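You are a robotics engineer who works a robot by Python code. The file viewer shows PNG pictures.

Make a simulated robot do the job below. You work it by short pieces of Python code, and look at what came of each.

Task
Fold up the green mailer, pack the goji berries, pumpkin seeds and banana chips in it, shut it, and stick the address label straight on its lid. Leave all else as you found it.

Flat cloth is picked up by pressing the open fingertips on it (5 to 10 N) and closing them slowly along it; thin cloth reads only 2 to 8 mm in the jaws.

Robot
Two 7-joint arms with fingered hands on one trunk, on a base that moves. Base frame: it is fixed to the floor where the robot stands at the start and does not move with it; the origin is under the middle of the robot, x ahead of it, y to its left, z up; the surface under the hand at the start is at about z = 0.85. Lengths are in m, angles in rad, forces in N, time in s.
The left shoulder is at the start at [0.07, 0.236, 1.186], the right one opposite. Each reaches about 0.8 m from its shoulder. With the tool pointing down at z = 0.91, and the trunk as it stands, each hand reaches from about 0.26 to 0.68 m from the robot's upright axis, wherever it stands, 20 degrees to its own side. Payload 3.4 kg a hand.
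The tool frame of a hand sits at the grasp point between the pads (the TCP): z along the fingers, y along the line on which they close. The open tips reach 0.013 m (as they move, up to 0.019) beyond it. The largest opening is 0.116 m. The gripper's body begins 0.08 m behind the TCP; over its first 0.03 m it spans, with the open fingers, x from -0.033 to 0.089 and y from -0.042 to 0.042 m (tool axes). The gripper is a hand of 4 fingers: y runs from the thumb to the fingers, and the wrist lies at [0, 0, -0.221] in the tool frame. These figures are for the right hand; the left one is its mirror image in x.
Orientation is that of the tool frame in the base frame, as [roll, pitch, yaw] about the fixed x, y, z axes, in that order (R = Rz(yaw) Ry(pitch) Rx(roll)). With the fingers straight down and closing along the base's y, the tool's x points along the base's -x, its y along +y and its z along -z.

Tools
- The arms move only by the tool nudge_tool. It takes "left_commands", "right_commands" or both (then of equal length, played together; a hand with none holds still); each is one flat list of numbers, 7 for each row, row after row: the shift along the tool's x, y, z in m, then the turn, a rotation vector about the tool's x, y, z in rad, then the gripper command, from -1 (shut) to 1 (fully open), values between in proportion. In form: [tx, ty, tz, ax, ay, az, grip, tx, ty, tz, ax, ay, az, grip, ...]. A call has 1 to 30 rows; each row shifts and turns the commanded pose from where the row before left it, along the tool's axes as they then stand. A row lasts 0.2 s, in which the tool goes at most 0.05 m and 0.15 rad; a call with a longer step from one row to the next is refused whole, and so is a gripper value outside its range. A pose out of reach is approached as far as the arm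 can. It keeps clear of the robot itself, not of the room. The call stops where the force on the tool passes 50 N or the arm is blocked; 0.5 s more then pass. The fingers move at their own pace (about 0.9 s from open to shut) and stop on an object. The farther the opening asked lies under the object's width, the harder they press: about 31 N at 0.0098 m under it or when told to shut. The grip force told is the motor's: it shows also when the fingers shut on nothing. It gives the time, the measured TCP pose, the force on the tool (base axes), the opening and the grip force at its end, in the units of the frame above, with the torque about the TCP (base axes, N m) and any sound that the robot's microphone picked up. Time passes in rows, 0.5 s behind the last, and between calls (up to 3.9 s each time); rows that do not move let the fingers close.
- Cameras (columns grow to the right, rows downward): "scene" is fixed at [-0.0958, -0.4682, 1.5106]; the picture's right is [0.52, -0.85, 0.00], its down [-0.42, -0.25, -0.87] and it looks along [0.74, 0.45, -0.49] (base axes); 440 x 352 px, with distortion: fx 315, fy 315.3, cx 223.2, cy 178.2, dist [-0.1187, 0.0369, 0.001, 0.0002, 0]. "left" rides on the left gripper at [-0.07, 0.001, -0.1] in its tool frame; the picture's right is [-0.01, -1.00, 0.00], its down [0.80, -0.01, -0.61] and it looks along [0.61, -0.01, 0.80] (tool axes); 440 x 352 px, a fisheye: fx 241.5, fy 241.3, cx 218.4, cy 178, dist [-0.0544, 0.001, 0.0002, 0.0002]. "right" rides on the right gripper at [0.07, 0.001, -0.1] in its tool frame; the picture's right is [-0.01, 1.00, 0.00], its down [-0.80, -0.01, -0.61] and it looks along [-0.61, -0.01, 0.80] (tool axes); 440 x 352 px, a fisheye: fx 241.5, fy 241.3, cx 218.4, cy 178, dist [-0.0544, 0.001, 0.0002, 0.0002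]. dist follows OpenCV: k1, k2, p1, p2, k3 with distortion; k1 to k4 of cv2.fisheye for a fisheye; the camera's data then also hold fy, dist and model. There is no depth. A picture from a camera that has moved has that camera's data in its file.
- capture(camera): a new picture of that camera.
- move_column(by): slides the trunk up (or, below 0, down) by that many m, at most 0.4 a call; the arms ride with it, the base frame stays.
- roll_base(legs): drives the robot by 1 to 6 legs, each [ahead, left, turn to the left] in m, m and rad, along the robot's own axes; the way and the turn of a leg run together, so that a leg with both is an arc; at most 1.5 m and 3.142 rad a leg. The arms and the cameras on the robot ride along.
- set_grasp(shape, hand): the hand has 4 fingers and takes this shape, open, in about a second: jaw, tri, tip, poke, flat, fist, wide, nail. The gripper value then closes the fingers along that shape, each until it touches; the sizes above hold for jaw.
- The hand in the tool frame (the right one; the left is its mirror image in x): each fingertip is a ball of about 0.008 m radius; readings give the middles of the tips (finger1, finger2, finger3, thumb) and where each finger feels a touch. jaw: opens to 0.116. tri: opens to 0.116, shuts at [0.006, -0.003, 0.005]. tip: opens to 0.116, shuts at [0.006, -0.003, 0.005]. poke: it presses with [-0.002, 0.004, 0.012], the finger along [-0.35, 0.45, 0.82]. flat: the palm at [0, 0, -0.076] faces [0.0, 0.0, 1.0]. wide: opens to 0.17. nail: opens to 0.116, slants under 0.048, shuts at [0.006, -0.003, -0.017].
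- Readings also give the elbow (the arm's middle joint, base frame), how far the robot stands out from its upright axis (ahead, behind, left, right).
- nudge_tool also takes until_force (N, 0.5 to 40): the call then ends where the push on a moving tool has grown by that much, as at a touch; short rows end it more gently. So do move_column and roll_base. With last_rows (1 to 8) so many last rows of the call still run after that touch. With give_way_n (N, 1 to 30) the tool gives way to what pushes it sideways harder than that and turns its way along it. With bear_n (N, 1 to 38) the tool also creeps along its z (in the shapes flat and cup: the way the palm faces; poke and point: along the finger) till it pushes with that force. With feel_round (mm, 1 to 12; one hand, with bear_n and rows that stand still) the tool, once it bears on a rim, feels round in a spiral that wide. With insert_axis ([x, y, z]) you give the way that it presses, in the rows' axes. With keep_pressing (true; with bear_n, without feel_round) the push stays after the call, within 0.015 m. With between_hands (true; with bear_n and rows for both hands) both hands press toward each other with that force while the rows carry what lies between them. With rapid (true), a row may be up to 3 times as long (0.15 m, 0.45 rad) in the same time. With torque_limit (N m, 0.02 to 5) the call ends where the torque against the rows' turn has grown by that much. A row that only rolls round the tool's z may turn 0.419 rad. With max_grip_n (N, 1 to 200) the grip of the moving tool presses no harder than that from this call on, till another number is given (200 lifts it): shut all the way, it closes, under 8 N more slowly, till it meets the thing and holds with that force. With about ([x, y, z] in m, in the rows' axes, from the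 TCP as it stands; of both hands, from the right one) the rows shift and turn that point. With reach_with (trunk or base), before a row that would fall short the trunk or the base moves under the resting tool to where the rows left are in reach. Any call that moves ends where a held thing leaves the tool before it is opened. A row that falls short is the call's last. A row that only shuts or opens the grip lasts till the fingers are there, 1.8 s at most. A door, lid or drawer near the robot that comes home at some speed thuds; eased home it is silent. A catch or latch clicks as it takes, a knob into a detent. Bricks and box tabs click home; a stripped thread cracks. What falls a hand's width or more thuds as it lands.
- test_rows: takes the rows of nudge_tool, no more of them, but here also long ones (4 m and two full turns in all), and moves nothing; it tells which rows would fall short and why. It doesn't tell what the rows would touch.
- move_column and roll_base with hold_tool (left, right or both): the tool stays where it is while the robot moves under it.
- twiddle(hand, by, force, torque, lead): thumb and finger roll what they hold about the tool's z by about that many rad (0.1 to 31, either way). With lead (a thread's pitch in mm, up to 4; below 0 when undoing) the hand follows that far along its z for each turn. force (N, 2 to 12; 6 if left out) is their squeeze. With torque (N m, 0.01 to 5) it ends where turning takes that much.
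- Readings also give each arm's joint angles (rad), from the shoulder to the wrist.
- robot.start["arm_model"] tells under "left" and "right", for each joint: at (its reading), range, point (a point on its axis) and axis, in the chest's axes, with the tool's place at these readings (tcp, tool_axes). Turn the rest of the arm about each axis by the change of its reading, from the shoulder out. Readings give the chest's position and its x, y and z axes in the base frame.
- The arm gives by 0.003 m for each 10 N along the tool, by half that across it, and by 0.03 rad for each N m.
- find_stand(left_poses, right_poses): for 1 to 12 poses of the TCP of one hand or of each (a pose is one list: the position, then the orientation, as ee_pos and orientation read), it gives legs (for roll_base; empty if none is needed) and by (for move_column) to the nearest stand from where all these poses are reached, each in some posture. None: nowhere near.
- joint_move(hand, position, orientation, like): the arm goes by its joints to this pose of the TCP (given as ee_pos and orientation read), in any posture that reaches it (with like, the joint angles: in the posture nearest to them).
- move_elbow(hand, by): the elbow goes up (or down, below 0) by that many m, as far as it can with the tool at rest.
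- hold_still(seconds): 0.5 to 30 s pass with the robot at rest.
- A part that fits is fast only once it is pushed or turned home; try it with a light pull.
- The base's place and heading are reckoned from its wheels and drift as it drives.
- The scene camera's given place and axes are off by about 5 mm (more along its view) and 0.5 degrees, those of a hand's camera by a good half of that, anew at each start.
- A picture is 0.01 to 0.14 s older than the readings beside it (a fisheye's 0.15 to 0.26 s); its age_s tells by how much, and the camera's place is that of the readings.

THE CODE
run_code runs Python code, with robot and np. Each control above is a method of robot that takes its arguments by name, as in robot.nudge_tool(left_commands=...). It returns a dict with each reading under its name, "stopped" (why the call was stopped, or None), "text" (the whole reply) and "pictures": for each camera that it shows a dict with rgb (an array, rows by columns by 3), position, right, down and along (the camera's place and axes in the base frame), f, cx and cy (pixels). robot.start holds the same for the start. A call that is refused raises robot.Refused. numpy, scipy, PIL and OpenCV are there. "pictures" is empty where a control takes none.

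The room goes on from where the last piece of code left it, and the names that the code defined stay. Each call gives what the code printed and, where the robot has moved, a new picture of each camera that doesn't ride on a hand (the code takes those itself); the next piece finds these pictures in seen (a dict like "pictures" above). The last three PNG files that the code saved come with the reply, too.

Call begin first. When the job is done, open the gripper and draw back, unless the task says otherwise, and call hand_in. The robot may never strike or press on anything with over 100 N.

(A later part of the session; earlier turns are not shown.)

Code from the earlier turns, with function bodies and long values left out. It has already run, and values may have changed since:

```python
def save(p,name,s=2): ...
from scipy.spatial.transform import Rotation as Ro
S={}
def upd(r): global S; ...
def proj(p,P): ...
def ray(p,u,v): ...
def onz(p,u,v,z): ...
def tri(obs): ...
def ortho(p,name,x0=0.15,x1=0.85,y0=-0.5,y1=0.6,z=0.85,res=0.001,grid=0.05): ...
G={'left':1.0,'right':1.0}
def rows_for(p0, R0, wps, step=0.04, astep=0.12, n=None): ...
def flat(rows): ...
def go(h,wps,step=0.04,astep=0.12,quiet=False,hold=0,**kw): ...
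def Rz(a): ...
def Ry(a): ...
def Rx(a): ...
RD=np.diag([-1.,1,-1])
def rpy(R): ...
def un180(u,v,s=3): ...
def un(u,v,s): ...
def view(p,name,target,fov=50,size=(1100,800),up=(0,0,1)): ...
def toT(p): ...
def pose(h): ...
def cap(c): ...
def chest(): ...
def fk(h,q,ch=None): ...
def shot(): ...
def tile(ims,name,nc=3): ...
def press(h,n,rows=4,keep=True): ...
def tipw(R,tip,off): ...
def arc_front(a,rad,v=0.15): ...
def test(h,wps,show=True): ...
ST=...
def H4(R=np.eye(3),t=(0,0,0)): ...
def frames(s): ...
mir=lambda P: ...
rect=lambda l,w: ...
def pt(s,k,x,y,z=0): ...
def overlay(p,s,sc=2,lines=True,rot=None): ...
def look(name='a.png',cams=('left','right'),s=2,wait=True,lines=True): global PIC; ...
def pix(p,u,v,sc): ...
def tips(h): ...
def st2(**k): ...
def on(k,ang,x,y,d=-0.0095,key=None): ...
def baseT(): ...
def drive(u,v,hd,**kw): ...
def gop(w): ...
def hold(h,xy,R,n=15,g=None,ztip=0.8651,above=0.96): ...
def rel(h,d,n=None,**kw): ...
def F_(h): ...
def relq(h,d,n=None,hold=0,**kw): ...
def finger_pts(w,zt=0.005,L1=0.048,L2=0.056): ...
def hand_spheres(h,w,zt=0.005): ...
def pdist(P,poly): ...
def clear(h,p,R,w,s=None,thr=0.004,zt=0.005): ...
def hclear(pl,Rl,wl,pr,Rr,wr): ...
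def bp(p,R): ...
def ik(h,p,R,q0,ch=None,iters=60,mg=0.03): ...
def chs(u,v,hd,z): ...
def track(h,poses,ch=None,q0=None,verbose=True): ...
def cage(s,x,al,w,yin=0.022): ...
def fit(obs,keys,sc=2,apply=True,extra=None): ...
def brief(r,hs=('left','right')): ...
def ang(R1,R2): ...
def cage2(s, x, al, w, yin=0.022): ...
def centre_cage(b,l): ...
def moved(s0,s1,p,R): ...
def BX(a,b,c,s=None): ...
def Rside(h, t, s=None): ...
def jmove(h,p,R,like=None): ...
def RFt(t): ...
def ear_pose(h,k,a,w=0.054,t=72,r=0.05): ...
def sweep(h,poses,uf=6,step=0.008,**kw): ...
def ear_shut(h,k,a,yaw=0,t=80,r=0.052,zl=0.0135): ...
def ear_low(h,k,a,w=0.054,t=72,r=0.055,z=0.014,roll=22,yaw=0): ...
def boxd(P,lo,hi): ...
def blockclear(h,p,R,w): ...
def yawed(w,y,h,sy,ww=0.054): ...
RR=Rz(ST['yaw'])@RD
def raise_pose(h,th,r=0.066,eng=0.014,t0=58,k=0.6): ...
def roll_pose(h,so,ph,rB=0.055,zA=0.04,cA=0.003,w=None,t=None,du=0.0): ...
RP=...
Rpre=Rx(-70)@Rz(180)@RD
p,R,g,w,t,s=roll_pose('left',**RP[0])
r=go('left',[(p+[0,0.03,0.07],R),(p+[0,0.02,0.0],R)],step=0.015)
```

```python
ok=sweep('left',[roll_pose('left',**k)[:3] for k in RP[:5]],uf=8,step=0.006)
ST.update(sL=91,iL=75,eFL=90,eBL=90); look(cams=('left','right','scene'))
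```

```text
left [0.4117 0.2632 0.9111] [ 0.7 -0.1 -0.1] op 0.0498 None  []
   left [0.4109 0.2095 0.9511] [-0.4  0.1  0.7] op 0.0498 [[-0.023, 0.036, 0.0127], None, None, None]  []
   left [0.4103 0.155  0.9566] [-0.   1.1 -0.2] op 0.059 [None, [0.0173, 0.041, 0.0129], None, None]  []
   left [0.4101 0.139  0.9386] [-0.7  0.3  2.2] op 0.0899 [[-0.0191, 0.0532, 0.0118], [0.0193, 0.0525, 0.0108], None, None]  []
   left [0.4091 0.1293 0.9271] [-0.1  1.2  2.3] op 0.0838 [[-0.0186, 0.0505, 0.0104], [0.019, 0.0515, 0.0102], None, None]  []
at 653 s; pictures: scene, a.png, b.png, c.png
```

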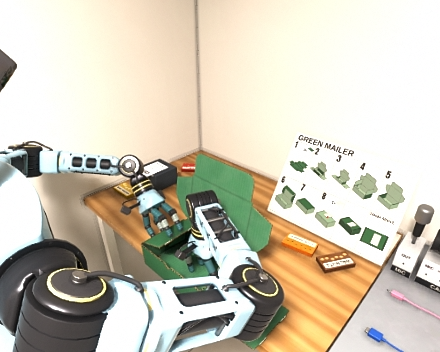

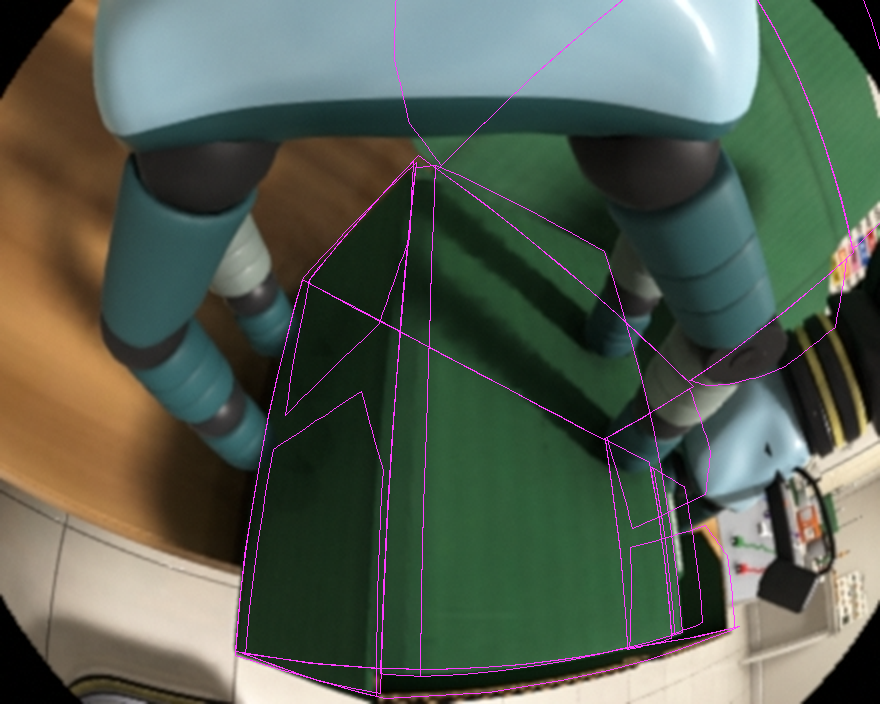

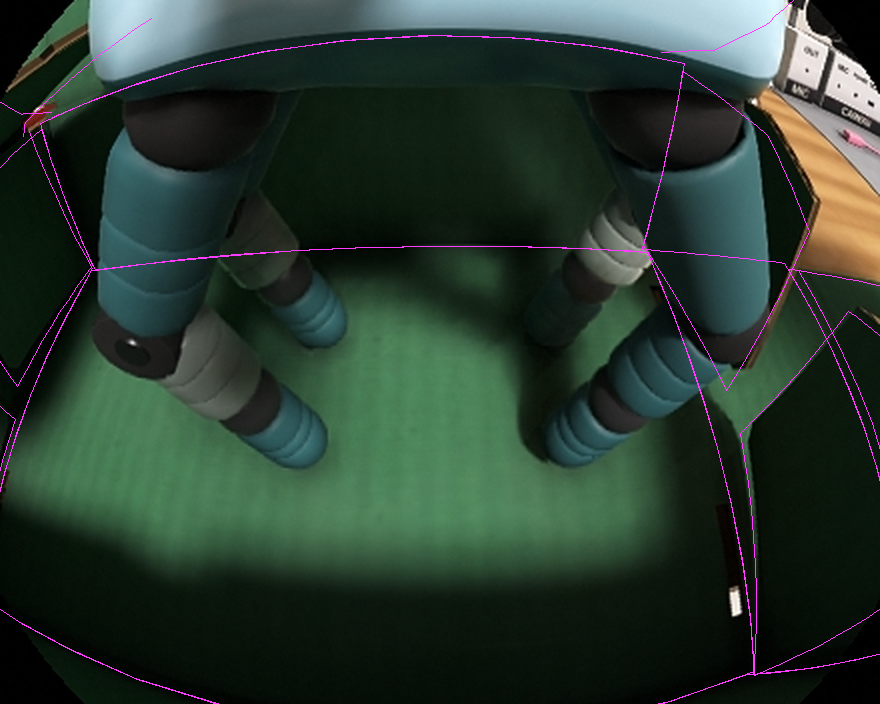

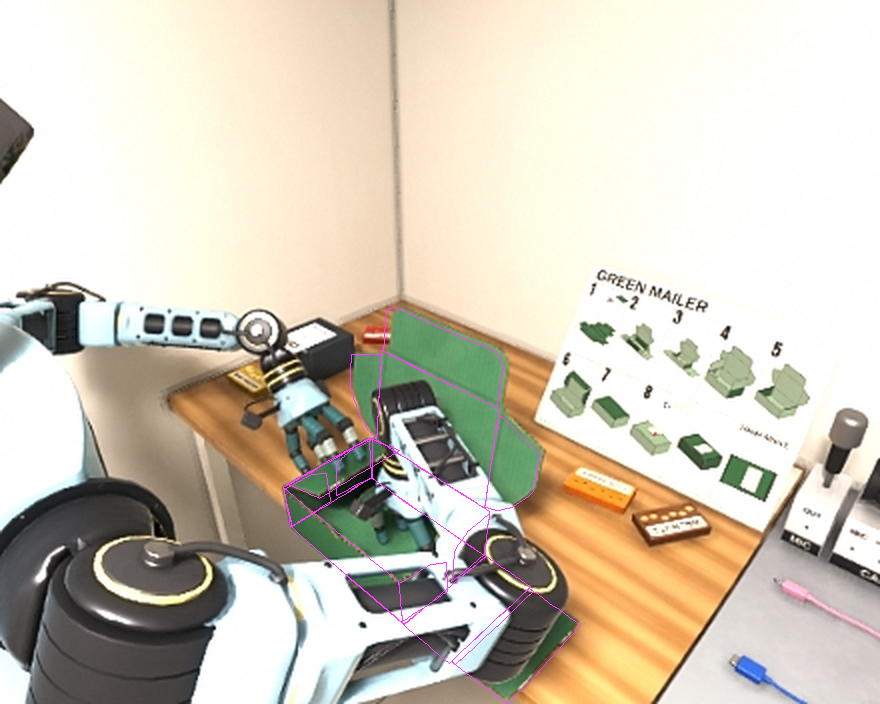

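```python
ok=sweep('left',[roll_pose('left',**k)[:3] for k in RP[5:8]],uf=10,step=0.004)
ST.update(sL=91,iL=140); look(cams=('left','right'))
```

```text
left [0.4098 0.1264 0.9158] [-0.1  1.9  0.8] op 0.072 [[-0.0196, 0.0421, 0.0102], [0.0185, 0.0419, 0.0107], None, None]  []
   left [0.4138 0.1229 0.9079] [-0.6 -0.6  2.4] op 0.058 [[-0.0185, 0.0328, 0.0096], [0.0191, 0.0318, 0.01], None, None]  []
   left [0.4095 0.1273 0.8952] [3.3 2.  5. ] op 0.0401 [[-0.0189, 0.0203, 0.0078], [0.0188, 0.0221, 0.0066], [0.0187, -0.0204, 0.0038], [-0.019, -0.0202, 0.0036]]  []
at 659 s; pictures: scene, a.png, b.png
```

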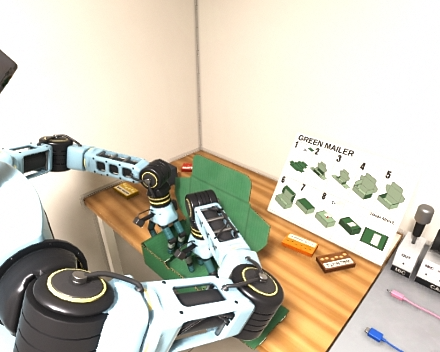

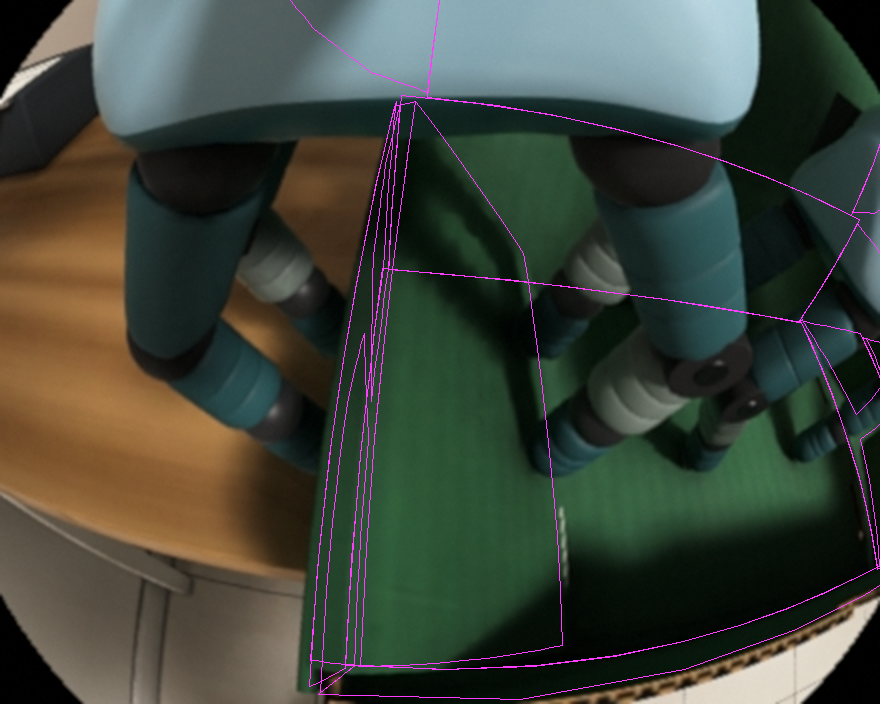

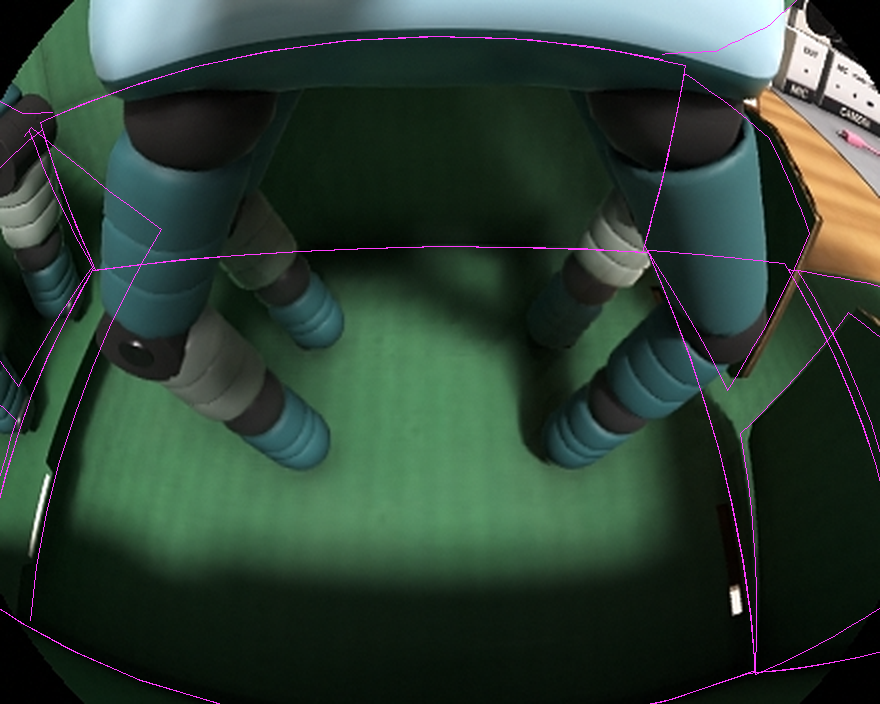

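```python
for k in [dict(so=91,ph=155,cA=0,zA=0.029),dict(so=91,ph=168,cA=0,zA=0.024),dict(so=90,ph=178,cA=0,zA=0.022)]:
    w=roll_pose('left',**k)
    r=go('left',[w[:3]],step=0.004,astep=0.05,until_force=12,hold=2)
    if r['stopped']: break
ST.update(sL=90,iL=180); look(cams=('left','right'))
print(S['text'])
```

```text
t=660.3 stop=None
  left pT=[0.4102 0.1311 0.8894] z=[-0.   -0.07 -1.  ] y=[-0.01 -1.    0.07] F=[-0.7 -0.2  3.1] op=0.0337 gf=2.5 elb=[0.25 0.4  1.15]
  | left_touch: [[-0.0177, 0.0177, 0.0059], [0.019, 0.0183, 0.0062], [0.0182, -0.0166, 0.0043], [-0.0187, -0.0147, 0.0041]]
t=662.1 stop=stopped in row 5 (left hand): the force on the tool changed by as much as w
  left pT=[0.4102 0.1356 0.8856] z=[-0.   -0.05 -1.  ] y=[-0.   -1.    0.05] F=[-2.2  1.   3.7] op=0.0250 gf=18.3 elb=[0.25 0.4  1.15]
  | left_touch: [[-0.0185, 0.0106, 0.0026], [0.0182, 0.0106, 0.0026], [0.0187, -0.0087, 0.0025], [-0.0192, -0.0096, 0.0019]]
time: 662.6
left_ee_pos: [0.4294, 0.0472, 0.8859]
left_orientation: [3.093, 0.0, -0.211]
left_wrist_force: [-0.8, 0.6, 4.2]
left_mean force: [-1.7, 1.39, 4.33]
left_torque: [0.0, -0.01, -0.01]
left_opening: 0.0248
left_gripper_force: 13.1
left_shape: jaw
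left_fingertips: [[-0.0195, 0.0157, 0.0025], [0.0192, 0.0161, 0.0022], [0.0194, -0.0144, 0.0022], [-0.019, -0.0146, 0.0019]]
left_touch: [[-0.0186, 0.011, 0.0027], [0.0182, 0.0112, 0.0031], [0.0196, -0.0099, 0.003], [-0.018, -0.0099, 0.0014]]
left_joint angles: [1.271, 0.672, -1.557, 1.77, -1.815, 1.405, 2.677]
left_elbow: [0.3316, 0.3415, 1.1487]
right_ee_pos: [0.4104, -0.1026, 0.8667]
right_orientation: [3.141, 0.0, 2.928]
right_wrist_force: [0.8, -1.0, 25.6]
right_mean force: [1.12, -0.36, 26.42]
right_still pressing with: 26
right_torque: [-0.14, 0.28, 0.0]
right_opening: 0.0492
right_gripper_force: 0.1
right_shape: jaw
right_fingertips: [[0.0184, 0.0331, 0.005], [-0.0193, 0.032, 0.0052], [-0.0196, -0.0319, 0.005], [0.0185, -0.0328, 0.0043]]
right_touch: [[0.0177, 0.0372, 0.0138], [-0.0192, 0.035, 0.0129], [-0.019, -0.0352, 0.0136], [0.0174, -0.0364, 0.0133]]
right_joint angles: [1.079, 0.33, -1.36, 1.511, 1.108, -1.58, -0.438]
right_elbow: [0.2059, -0.328, 1.0977]
trunk travel left (down, up): [-0.725, 0.215]
robot x, y, heading: [-0.0357, 0.0288, -0.212]
stands out: [0.508, 0.263, 0.447, 0.365]
chest position: [-0.034, 0.0276, 1.2183]
chest axes: [[0.9778, -0.2094, 0.0006], [0.2094, 0.9778, -0.0006], [-0.0005, 0.0007, 1.0]]
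at 663 s; pictures: scene, a.png, b.png
```

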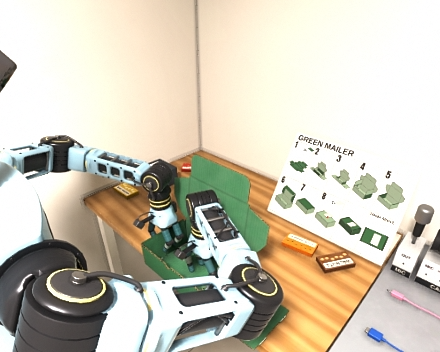

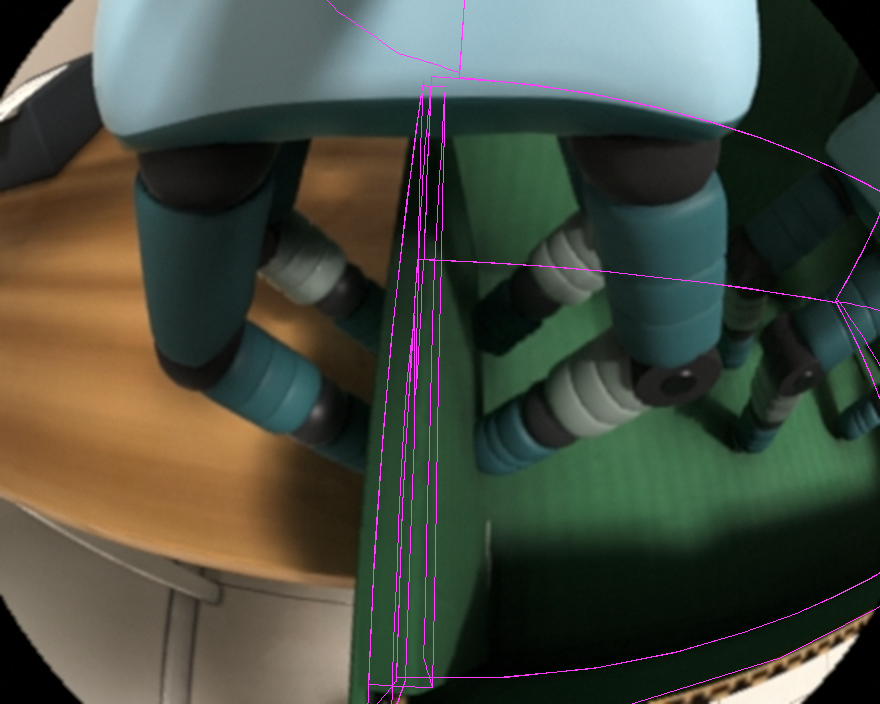

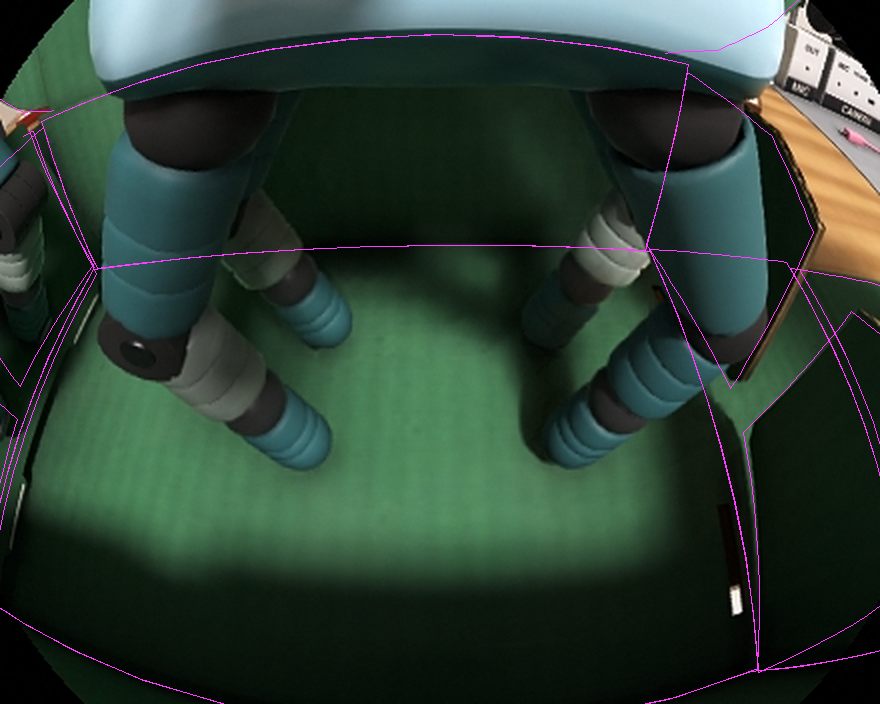

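```python
for k in [dict(so=90,ph=173,cA=0,zA=0.023),dict(so=90,ph=180,cA=0,zA=0.022)]:
    w=roll_pose('left',**k)
    r=go('left',[(w[0]+[0,0.001,0.002],w[1],gop(w[3]-0.004))],step=0.002,astep=0.05,hold=3,max_grip_n=32)
look(cams=('left','right'),lines=False)
```

```text
t=664.7 stop=None
  left pT=[0.4105 0.1382 0.8823] z=[ 0.   -0.05 -1.  ] y=[-0.   -1.    0.05] F=[-1.9 -8.9  9. ] op=0.0239 gf=30.5 elb=[0.25 0.41 1.15]
  | left_touch: [[-0.0181, 0.0098, 0.0023], [0.019, 0.0099, 0.0031], [0.0193, -0.0072, 0.0011], [-0.0193, -0.0063, 0.0011]]
t=666.6 stop=None
  left pT=[0.4103 0.1409 0.8828] z=[ 0.   -0.03 -1.  ] y=[-0.01 -1.    0.03] F=[  0.1 -18.6   9. ] op=0.0232 gf=31.1 elb=[0.25 0.4  1.15]
  | left_touch: [[-0.019, 0.011, 0.0024], [0.0189, 0.0101, 0.0027], [0.0176, -0.0055, 0.0006], [-0.0188, -0.0065, 0.0005]]
at 667 s; pictures: scene, a.png, b.png
```

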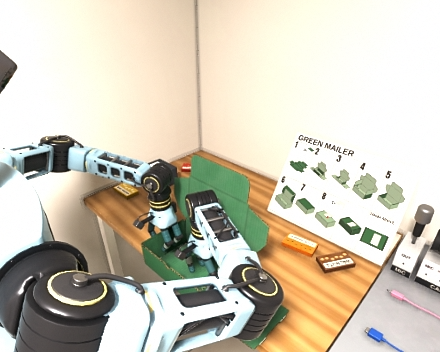

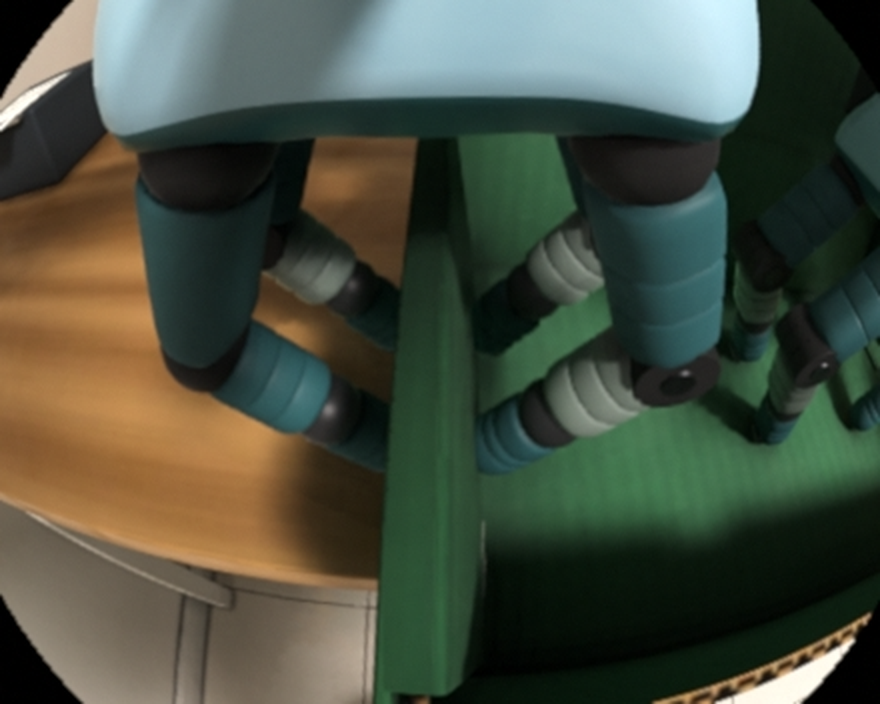

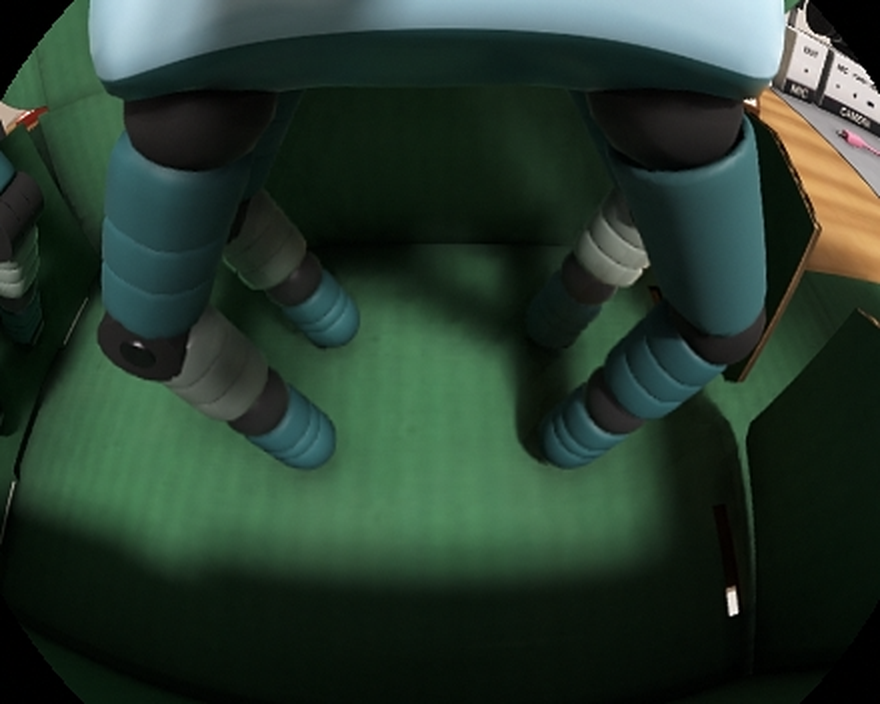

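```python
L_=PIC['left']; R_=PIC['right']
im=overlay(L_,ST,6,False).crop((1000,1400,1700,2112)); im.save('a.png')
im=overlay(R_,ST,6,False).crop((0,700,500,1800)); im.save('b.png')
r=relq('left',[0,-0.003,0.002],hold=3); brief(r)
```

```text
t=668.6 stop=None
  left pT=[0.4104 0.1407 0.883 ] z=[-0.   -0.02 -1.  ] y=[-0.01 -1.    0.02] F=[ -1.  -13.2   5.5] op=0.0236 gf=31.5 elb=[0.26 0.41 1.15]
  right pT=[ 0.4219 -0.0142  0.8664] z=[ 0.  0. -1.] y=[0.01 1.   0.  ] F=[ 0.4  2.9 26. ] op=0.0530 gf=0.0 elb=[ 0.27 -0.28  1.1 ]
  | left_touch: [[-0.0185, 0.01, 0.0012], [0.0189, 0.0094, 0.0031], [0.0194, -0.0063, 0.0005], [-0.0197, -0.0055, -0.0001]]
  | right_touch: [[0.0191, 0.0332, 0.0128], [-0.018, 0.039, 0.0129], [-0.0184, -0.0368, 0.013], [0.0196, -0.0394, 0.0123]]
at 669 s; pictures: scene, a.png, b.png
```

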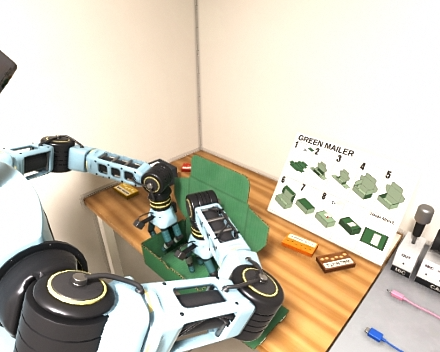

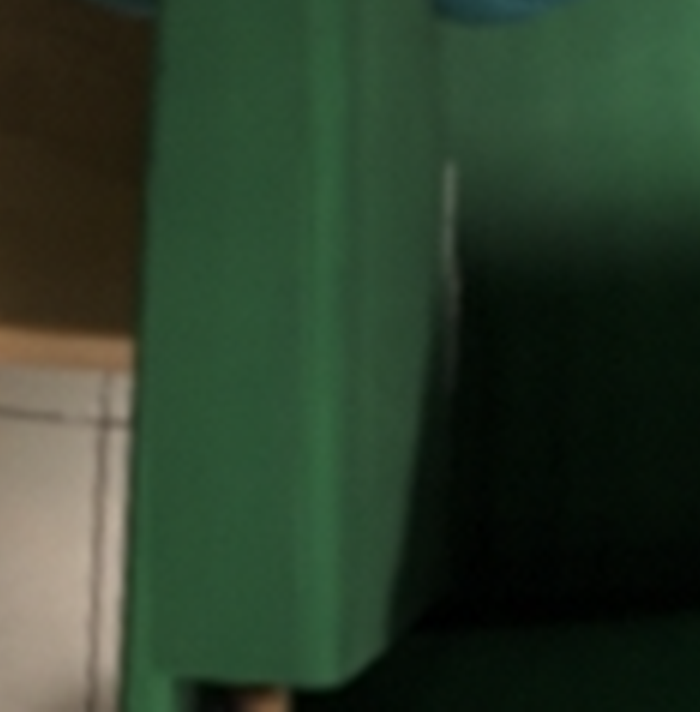

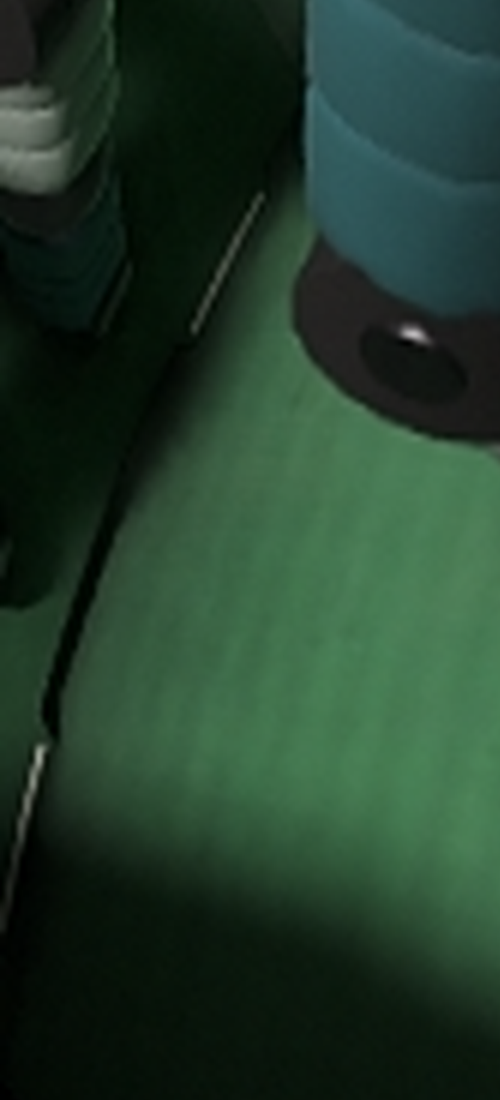

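```python
print('tab',onz(R_,*pix(R_,40,745+700,6),0.854)-BX(0,0,0),onz(R_,*pix(R_,195,333+700,6),0.854)-BX(0,0,0),onz(R_,*pix(R_,262,195+700,6),0.854)-BX(0,0,0))
def turn(h,axis,deg,about,n=2,shift=(0,0,0),hold=2,**kw):
    p,R=pose(h); Rw=Ro.from_rotvec(np.radians(deg)*np.array(axis,float)).as_matrix(); c=np.array(about)
    rows=rows_for(p,R,[(c+Rw@(p-c)+np.array(shift),Rw@R,G[h])],n=[n])+[[0,0,0,0,0,0,G[h]]]*hold
    return upd(robot.nudge_tool(**{h+'_commands':flat(rows)},**kw))
r=relq('left',[0,-0.003,0.001],hold=3); brief(r,('left',))
for i in range(4):
    r=turn('left',[-1,0,0],3,tips('left')[2:].mean(0),n=2,hold=3); brief(r,('left',))
    if S['left_opening']<0.014: break
```

```text
tab [-0.0291  0.106   0.004 ] [0.0303 0.1044 0.004 ] [0.0544 0.1045 0.004 ]
t=670.1 stop=None
  left pT=[0.411  0.1401 0.8827] z=[-0.   -0.02 -1.  ] y=[-0.01 -1.    0.02] F=[-3.4 -3.6  3.9] op=0.0238 gf=31.2 elb=[0.25 0.4  1.15]
  | left_touch: [[-0.0189, 0.0107, 0.0016], [0.0193, 0.0096, 0.0028], [0.0189, -0.0067, 0.0012], [-0.0193, -0.0061, 0.0006]]
t=672.0 stop=None
  left pT=[0.411  0.1403 0.8827] z=[-0.   -0.06 -1.  ] y=[-0.01 -1.    0.06] F=[-1.7 -3.3  1.6] op=0.0238 gf=30.7 elb=[0.25 0.41 1.15]
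  | left_touch: [[-0.0184, 0.0101, 0.002], [0.019, 0.0097, 0.0019], [0.0191, -0.0067, 0.0011], [-0.0189, -0.0065, 0.0018]]
t=673.1 stop=None
  left pT=[0.4115 0.141  0.8827] z=[ 0.   -0.12 -0.99] y=[-0.01 -0.99  0.12] F=[-3.3 -2.   1.9] op=0.0236 gf=31.4 elb=[0.24 0.42 1.15]
  | left_touch: [[-0.0185, 0.0098, 0.0019], [0.0189, 0.0101, 0.0023], [0.0191, -0.006, 0.001], [-0.0198, -0.0059, 0.0009]]
t=674.4 stop=None
  left pT=[0.4114 0.1415 0.8825] z=[-0.   -0.17 -0.99] y=[-0.01 -0.99  0.17] F=[-0.7 -3.   1.9] op=0.0236 gf=30.7 elb=[0.24 0.43 1.14]
  | left_touch: [[-0.0192, 0.0112, 0.0026], [0.0193, 0.0108, 0.0026], [0.0186, -0.0061, 0.0008], [-0.0193, -0.0049, 0.0003]]
t=675.8 stop=None
  left pT=[0.4112 0.14   0.8826] z=[-0.   -0.22 -0.98] y=[-0.   -0.98  0.22] F=[-2.9 -3.1 -0.3] op=0.0235 gf=31.4 elb=[0.23 0.43 1.14]
  | left_touch: [[-0.0194, 0.0112, 0.0019], [0.0192, 0.0107, 0.0021], [0.0197, -0.0048, 0.0009], [-0.019, -0.0051, 0.001]]
at 676 s; pictures: scene
```

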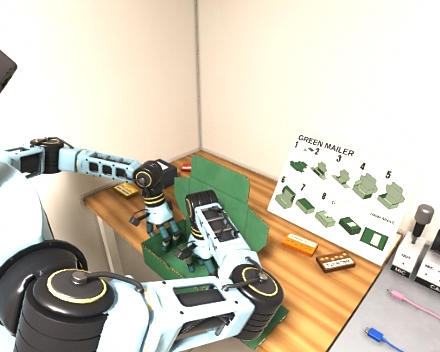

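```python
Rv=Rz(ST['yaw'])@Rz(180)@RD
p,R=pose('left')
r=go('left',[(p+[0,-0.002,0],R,gop(0.032))],hold=3)
r=go('left',[([0.41,0.1355,0.880],Rv),([0.41,0.1355,0.870],Rv)],step=0.003,astep=0.05,until_force=8)
look(cams=('left','right'),lines=False)
print(tips('left'))
```

```text
t=677.3 stop=None
  left pT=[0.4113 0.14   0.8836] z=[-0.   -0.22 -0.98] y=[-0.   -0.98  0.22] F=[-0.7 -0.9 -0.1] op=0.0295 gf=0.0 elb=[0.23 0.43 1.14]
  | left_touch: [[-0.0187, 0.0135, 0.0028], [0.0188, 0.0135, 0.0024], [0.0189, -0.0064, 0.0021], [-0.0184, -0.007, 0.002]]
t=680.3 stop=stopped in row 9 (left hand): the force on the tool changed by as much as w
  left pT=[0.4106 0.1375 0.8729] z=[ 0.  0. -1.] y=[-0.01 -1.   -0.  ] F=[-0.3  5.1  1.7] op=0.0284 gf=0.2 elb=[0.25 0.39 1.14]
  | left_touch: [[-0.0192, 0.0129, 0.0044], [0.0185, 0.013, 0.0056], [0.0191, -0.0081, 0.0011], [-0.0192, -0.0078, 0.0014]]
[[0.3916 0.1171 0.8691]
 [0.4293 0.1182 0.8694]
 [0.4297 0.1517 0.8722]
 [0.3915 0.1515 0.8728]]
at 681 s; pictures: scene, a.png, b.png
```

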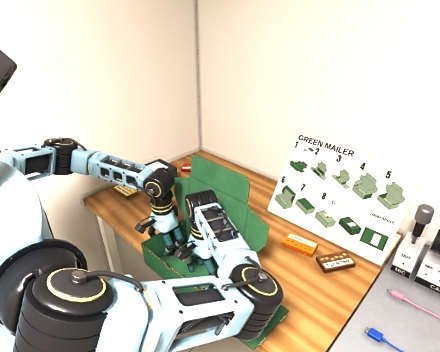

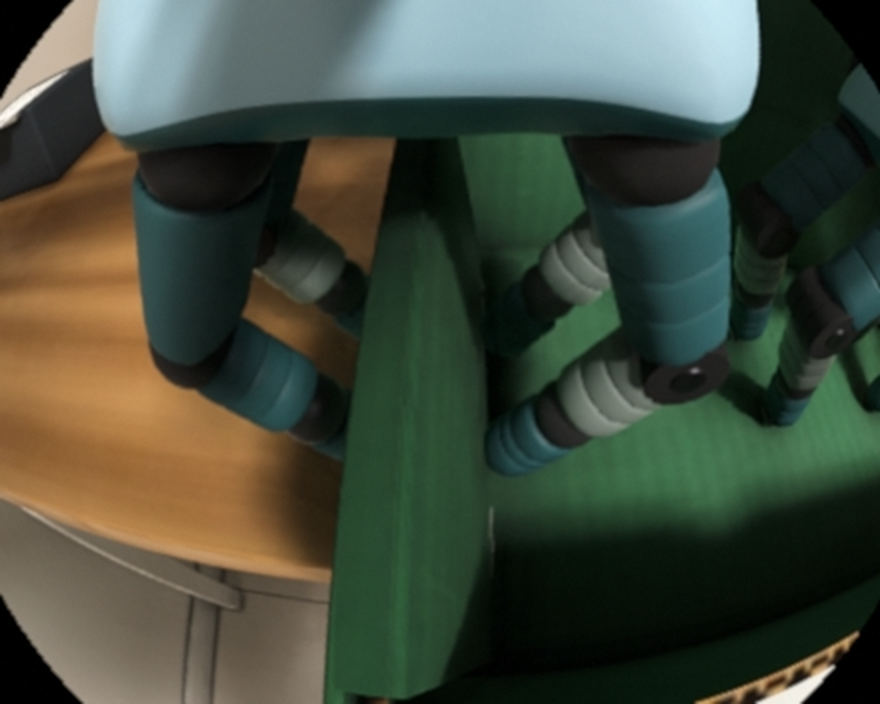

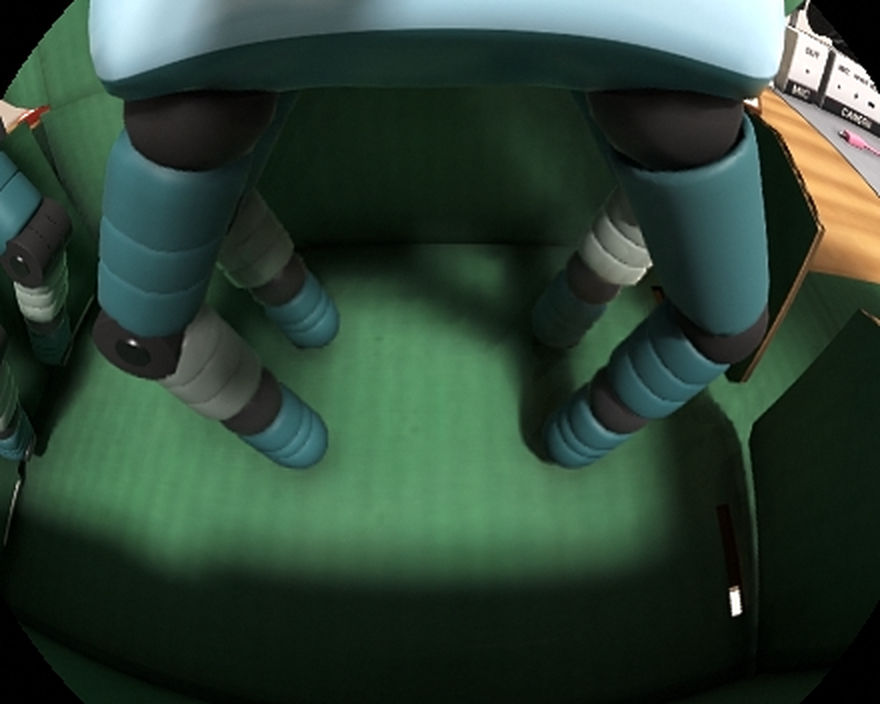

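```python
r=relq('left',[0,0.001,-0.006],n=3,hold=2); brief(r,('left',))
r=relq('left',[0,0.0,0],n=1); G['left']=-1
r=relq('left',[0,0.002,0],n=2,hold=4,max_grip_n=200); brief(r,('left',)); print(tips('left'))
```

```text
t=682.5 stop=None
  left pT=[0.4104 0.1379 0.8676] z=[ 0.  0. -1.] y=[-0.01 -1.   -0.  ] F=[1.3 5.1 5.1] op=0.0289 gf=0.1 elb=[0.26 0.39 1.14]
  | left_touch: [[-0.019, 0.0119, 0.0038], [0.0191, 0.0123, 0.0045], [0.019, -0.0074, 0.0016], [-0.0192, -0.0073, 0.0001]]
t=685.1 stop=None
  left pT=[0.4096 0.1404 0.8666] z=[ 0.01  0.   -1.  ] y=[-0. -1. -0.] F=[0.  3.3 4.6] op=0.0214 gf=31.0 elb=[0.25 0.4  1.14]
  | left_touch: [[-0.019, 0.0045, 0.0003], [0.0189, 0.0047, -0.0002], [0.019, -0.0049, 0.0012], [-0.0195, -0.0059, 0.0001]]
[[0.3906 0.131  0.8662]
 [0.4288 0.1319 0.8665]
 [0.4287 0.1506 0.8662]
 [0.39   0.1503 0.8668]]
at 685 s; pictures: scene
```

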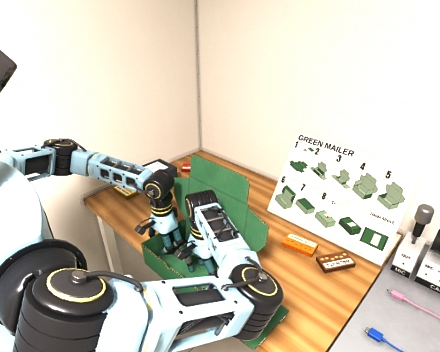

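```python
print(r['text'][-900:]); print([k for k in r.keys()])
look(cams=('left','right'),lines=False)
```

```text
, 2.928]
right_wrist_force: [-1.9, -0.6, 25.3]
right_mean force: [-1.16, -1.16, 24.8]
right_still pressing with: 26
right_torque: [0.0, 0.13, -0.05]
right_opening: 0.0498
right_gripper_force: 0.1
right_shape: jaw
right_fingertips: [[0.0188, 0.0326, 0.005], [-0.0192, 0.0318, 0.0051], [-0.0195, -0.0321, 0.0048], [0.0179, -0.0336, 0.0056]]
right_touch: [[0.0202, 0.0357, 0.0128], [-0.0174, 0.0343, 0.0142], [-0.017, -0.0345, 0.0129], [0.0198, -0.0369, 0.0131]]
right_joint angles: [1.079, 0.332, -1.36, 1.518, 1.103, -1.578, -0.435]
right_elbow: [0.206, -0.3304, 1.0954]
left joints allow a turn about the tool's z of: [5.585, -0.349]
trunk travel left (down, up): [-0.725, 0.215]
robot x, y, heading: [-0.0357, 0.0288, -0.212]
stands out: [0.508, 0.263, 0.439, 0.365]
chest position: [-0.0345, 0.0297, 1.2179]
chest axes: [[0.9778, -0.2094, 0.0003], [0.2094, 0.9778, -0.0011], [-0.0001, 0.0011, 1.0]]
['stopped', 'text', 'time', 'left_ee_pos', 'left_orientation', 'left_wrist_force', 'left_mean force', 'left_torque', 'left_opening', 'left_gripper_force', 'left_shape', 'left_fingertips', 'left_touch', 'left_joint angles', 'left_elbow', 'right_ee_pos', 'right_orientation', 'right_wrist_force', 'right_mean force', 'right_still pressing with', 'right_torque', 'right_opening', 'right_gripper_force', 'right_shape', 'right_fingertips', 'right_touch', 'right_joint angles', 'right_elbow', "left joints allow a turn about the tool's z of", 'trunk travel left (down, up)', 'robot x, y, heading', 'stands out', 'chest position', 'chest axes', 'pictures']
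at 686 s; pictures: scene, a.png, b.png
```

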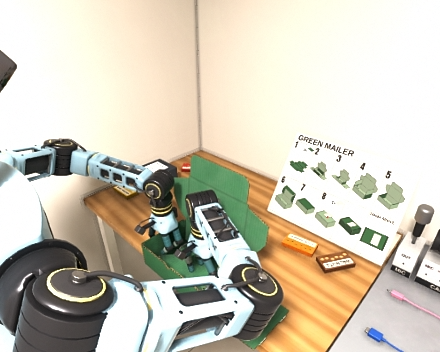

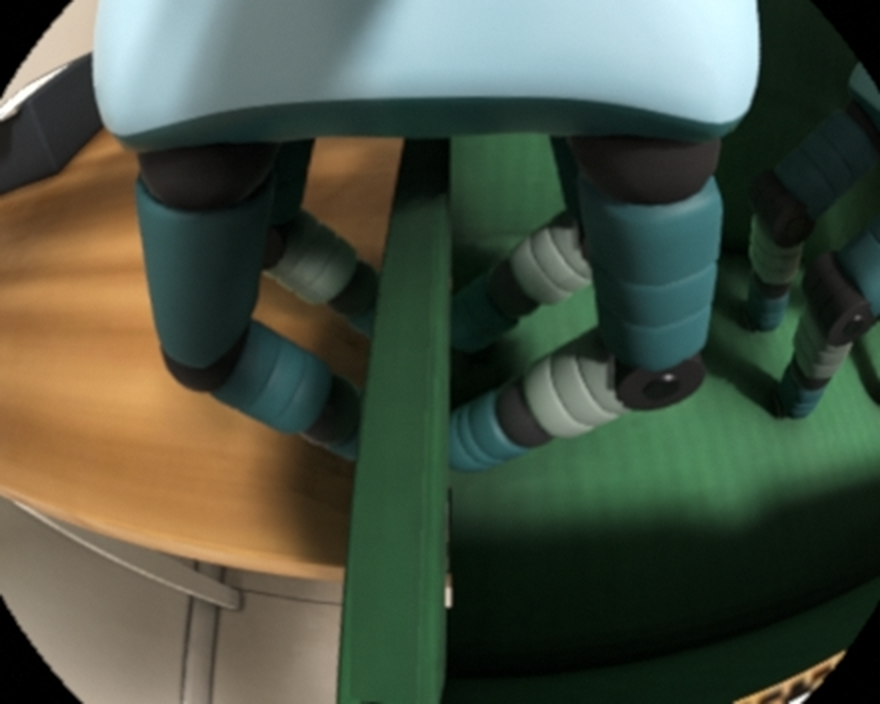

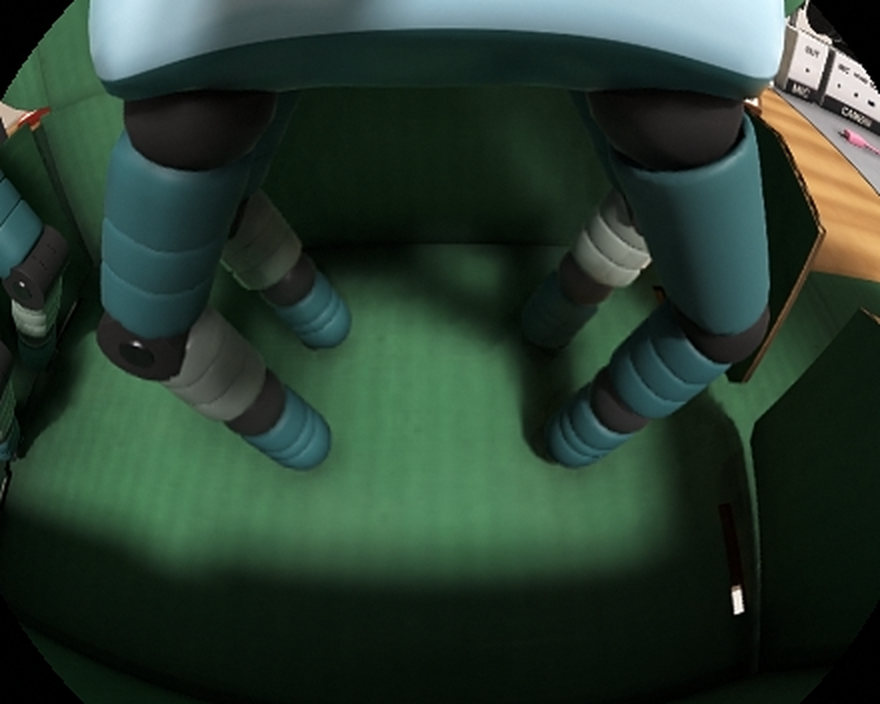

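```python
print([ (k,S[k]) for k in S if 'sound' in k or 'hear' in k])
_known=set(S.keys())
def upd(r):
    for k,v in r.items():
        if k!='pictures':
            if k not in _known and not k.startswith(('left_','right_')): print('   NEW',k,v)
            S[k]=v
    for l in r['text'].split('\n'):
        if any(x in l.lower() for x in('click','sound','thud','heard','crack')): print('   SOUND:',l)
    return r
G['left']=gop(0.04)
r=relq('left',[0,0,0.001],n=1,hold=5); brief(r,('left',))
r=go('left',[([0.41,0.14,0.96],Rv),([0.40,0.15,0.98],Rx(-15)@Rv,1)],step=0.012)
ST.update(sL=90,iL=180,B=90,F=89)
look(cams=('left','right'),s=2.5,lines=False)
```

```text
[]
t=689.2 stop=None
  left pT=[0.4088 0.1389 0.8667] z=[ 0.01  0.   -1.  ] y=[-0. -1. -0.] F=[ 1.  -0.8  0.2] op=0.0405 gf=0.0 elb=[0.26 0.4  1.14]
  | left_touch: [-, [0.0188, 0.0219, 0.0071], -, -]
t=692.1 stop=None
  left pT=[0.4027 0.1485 0.9809] z=[-0.01 -0.26 -0.97] y=[-0.01 -0.97  0.26] F=[ 0.1 -0.6  0. ] op=0.1141 gf=0.2 elb=[0.22 0.45 1.17]
at 693 s; pictures: scene, a.png, b.png
```

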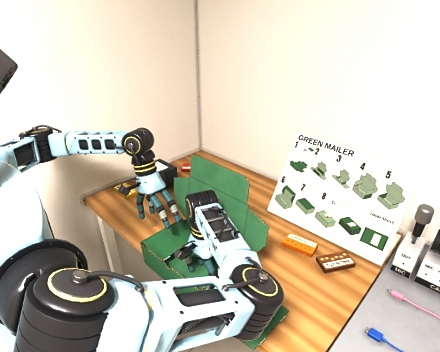

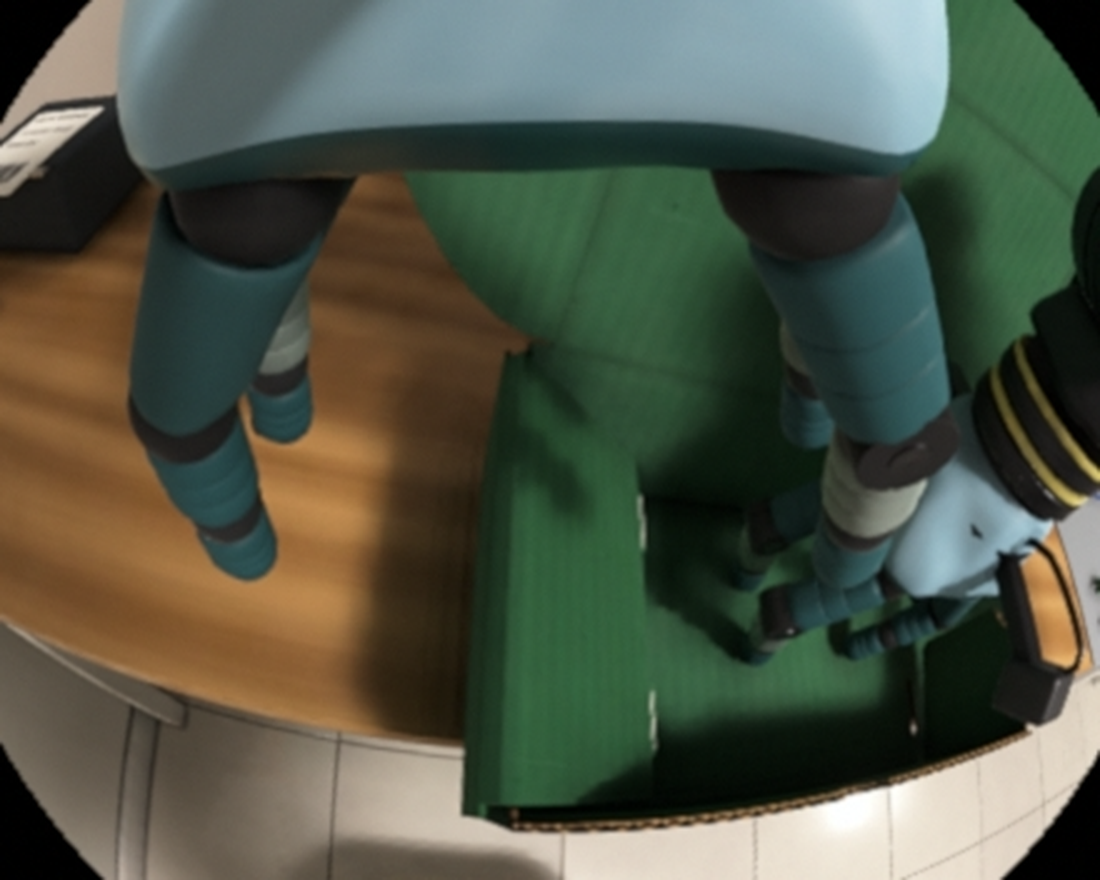

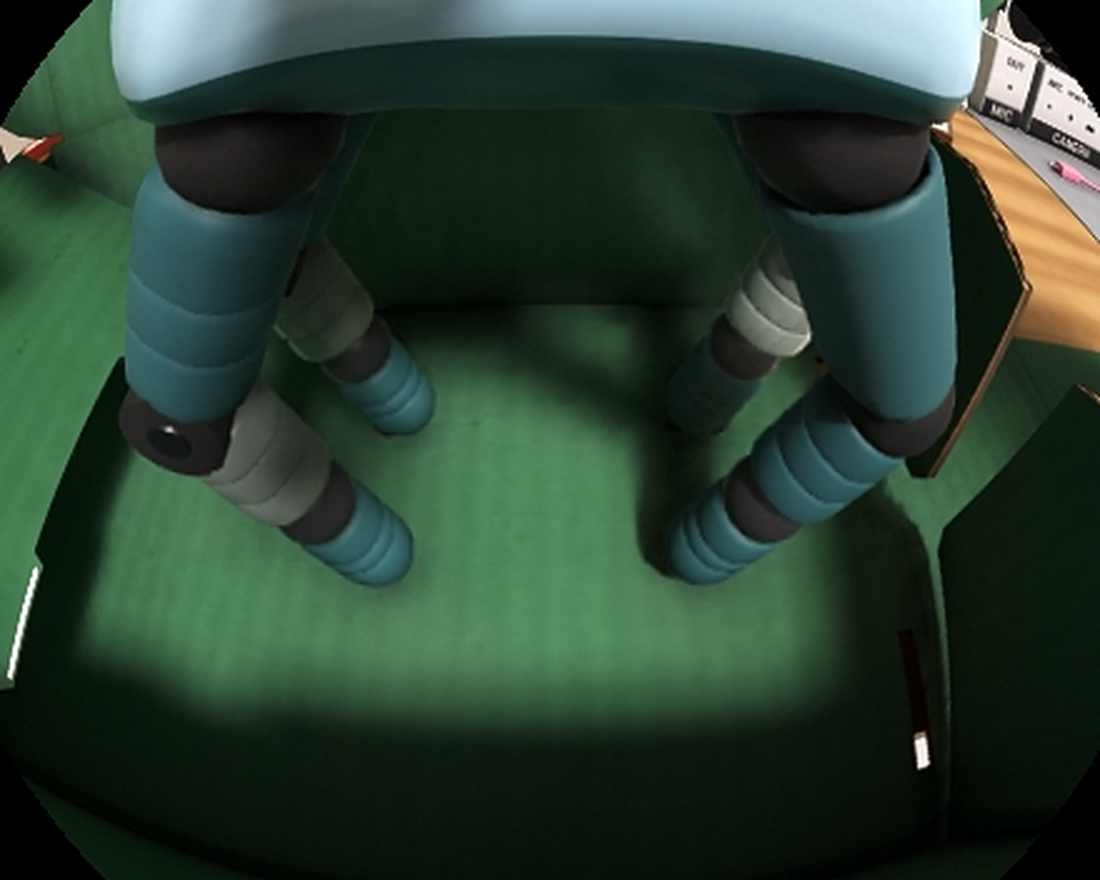

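```python
L_=PIC['left']; R_=PIC['right']
ST.update(sL=86,iL=135)
fit([(L_,'iL',.0785,.054,655,750),(L_,'iL',.0785,.024,652,692),(L_,'iL',.0785,-.024,644,548),(L_,'iL',.0785,-.054,641,495),(L_,'sL',.0775,.078,463,813),(L_,'sL',.0775,-.078,505,353),(L_,'F',.0775,-.118,515,827),(L_,'F',.0775,.118,1030,735),
  (R_,'iL',.0785,.054,10,678),(R_,'iL',.0785,.024,37,568),(R_,'base',-.024,-.114,905,631),(R_,'base',-.056,-.114,922,768)],['u','v','yaw','sL','iL','F'],2.5)
```

```text
{'u': 0.4072, 'v': 0.0232, 'yaw': -0.8499, 'sL': 81.4144, 'iL': 135.2476, 'F': 88.2336} [ 0.7 -2.3  0.5  6.5 -0.2 -3.3  0.5  1.8  0.8 -3.2  2.8  4.4 -1.9 -0.7 -4.4  1.7 -1.2 -4.2 -4.1  5.8  1.8 -2.5  0.7 -1.5]
at 693 s; pictures: none, as the robot has not moved
```

```python
ST.update(yaw=-0.5,u=0.4085)
RQ=[dict(so=82,ph=122,cA=0.008,rB=0.062,zA=0.04),dict(so=88,ph=140,cA=0.002,rB=0.062,zA=0.030),dict(so=91,ph=155,cA=0.0,rB=0.062,zA=0.022),dict(so=91,ph=166,cA=0,rB=0.062,zA=0.018)]
W=[roll_pose('left',**k) for k in RQ]
for p,R,g,w,t,s in W: print(np.round(p,4),'w %.3f t %.0f'%(w,t),hclear(p,R,w,*pose('right'),0.05))
r=go('left',[(W[0][0]+[0,0.008,0.05],W[0][1],W[0][2])],step=0.012,hold=2,quiet=True)
ok=sweep('left',[w[:3] for w in W],uf=10,step=0.004)
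print(tips('left'))
```

```text
[0.4094 0.1292 0.907 ] w 0.067 t 19 0.032
[0.4094 0.1246 0.8914] w 0.050 t 9 0.027
[0.4094 0.1276 0.8806] w 0.035 t 4 0.025
[0.4095 0.1328 0.8755] w 0.025 t 3 0.029
   left [0.4085 0.1281 0.9064] [ 0.3 -0.3  0.6] op 0.0664 None  []
   left [0.4115 0.1276 0.8906] [ 0.2 -0.1  0.7] op 0.0494 [[-0.019, 0.0259, 0.0088], None, None, None]  []
   left [0.4089 0.1296 0.883 ] [-0.8 10.4  0.2] op 0.0219 [[-0.0191, 0.0002, -0.0001], [0.019, 0.0008, -0.0012], [0.0187, -0.0094, 0.0029], [-0.018, -0.0088, 0.0023]] stopped in row 3 (left hand): the force on the tool changed  []
[[0.3893 0.1221 0.8823]
 [0.4285 0.1212 0.8835]
 [0.4276 0.1429 0.8793]
 [0.391  0.1444 0.8785]]
at 701 s; pictures: scene
```

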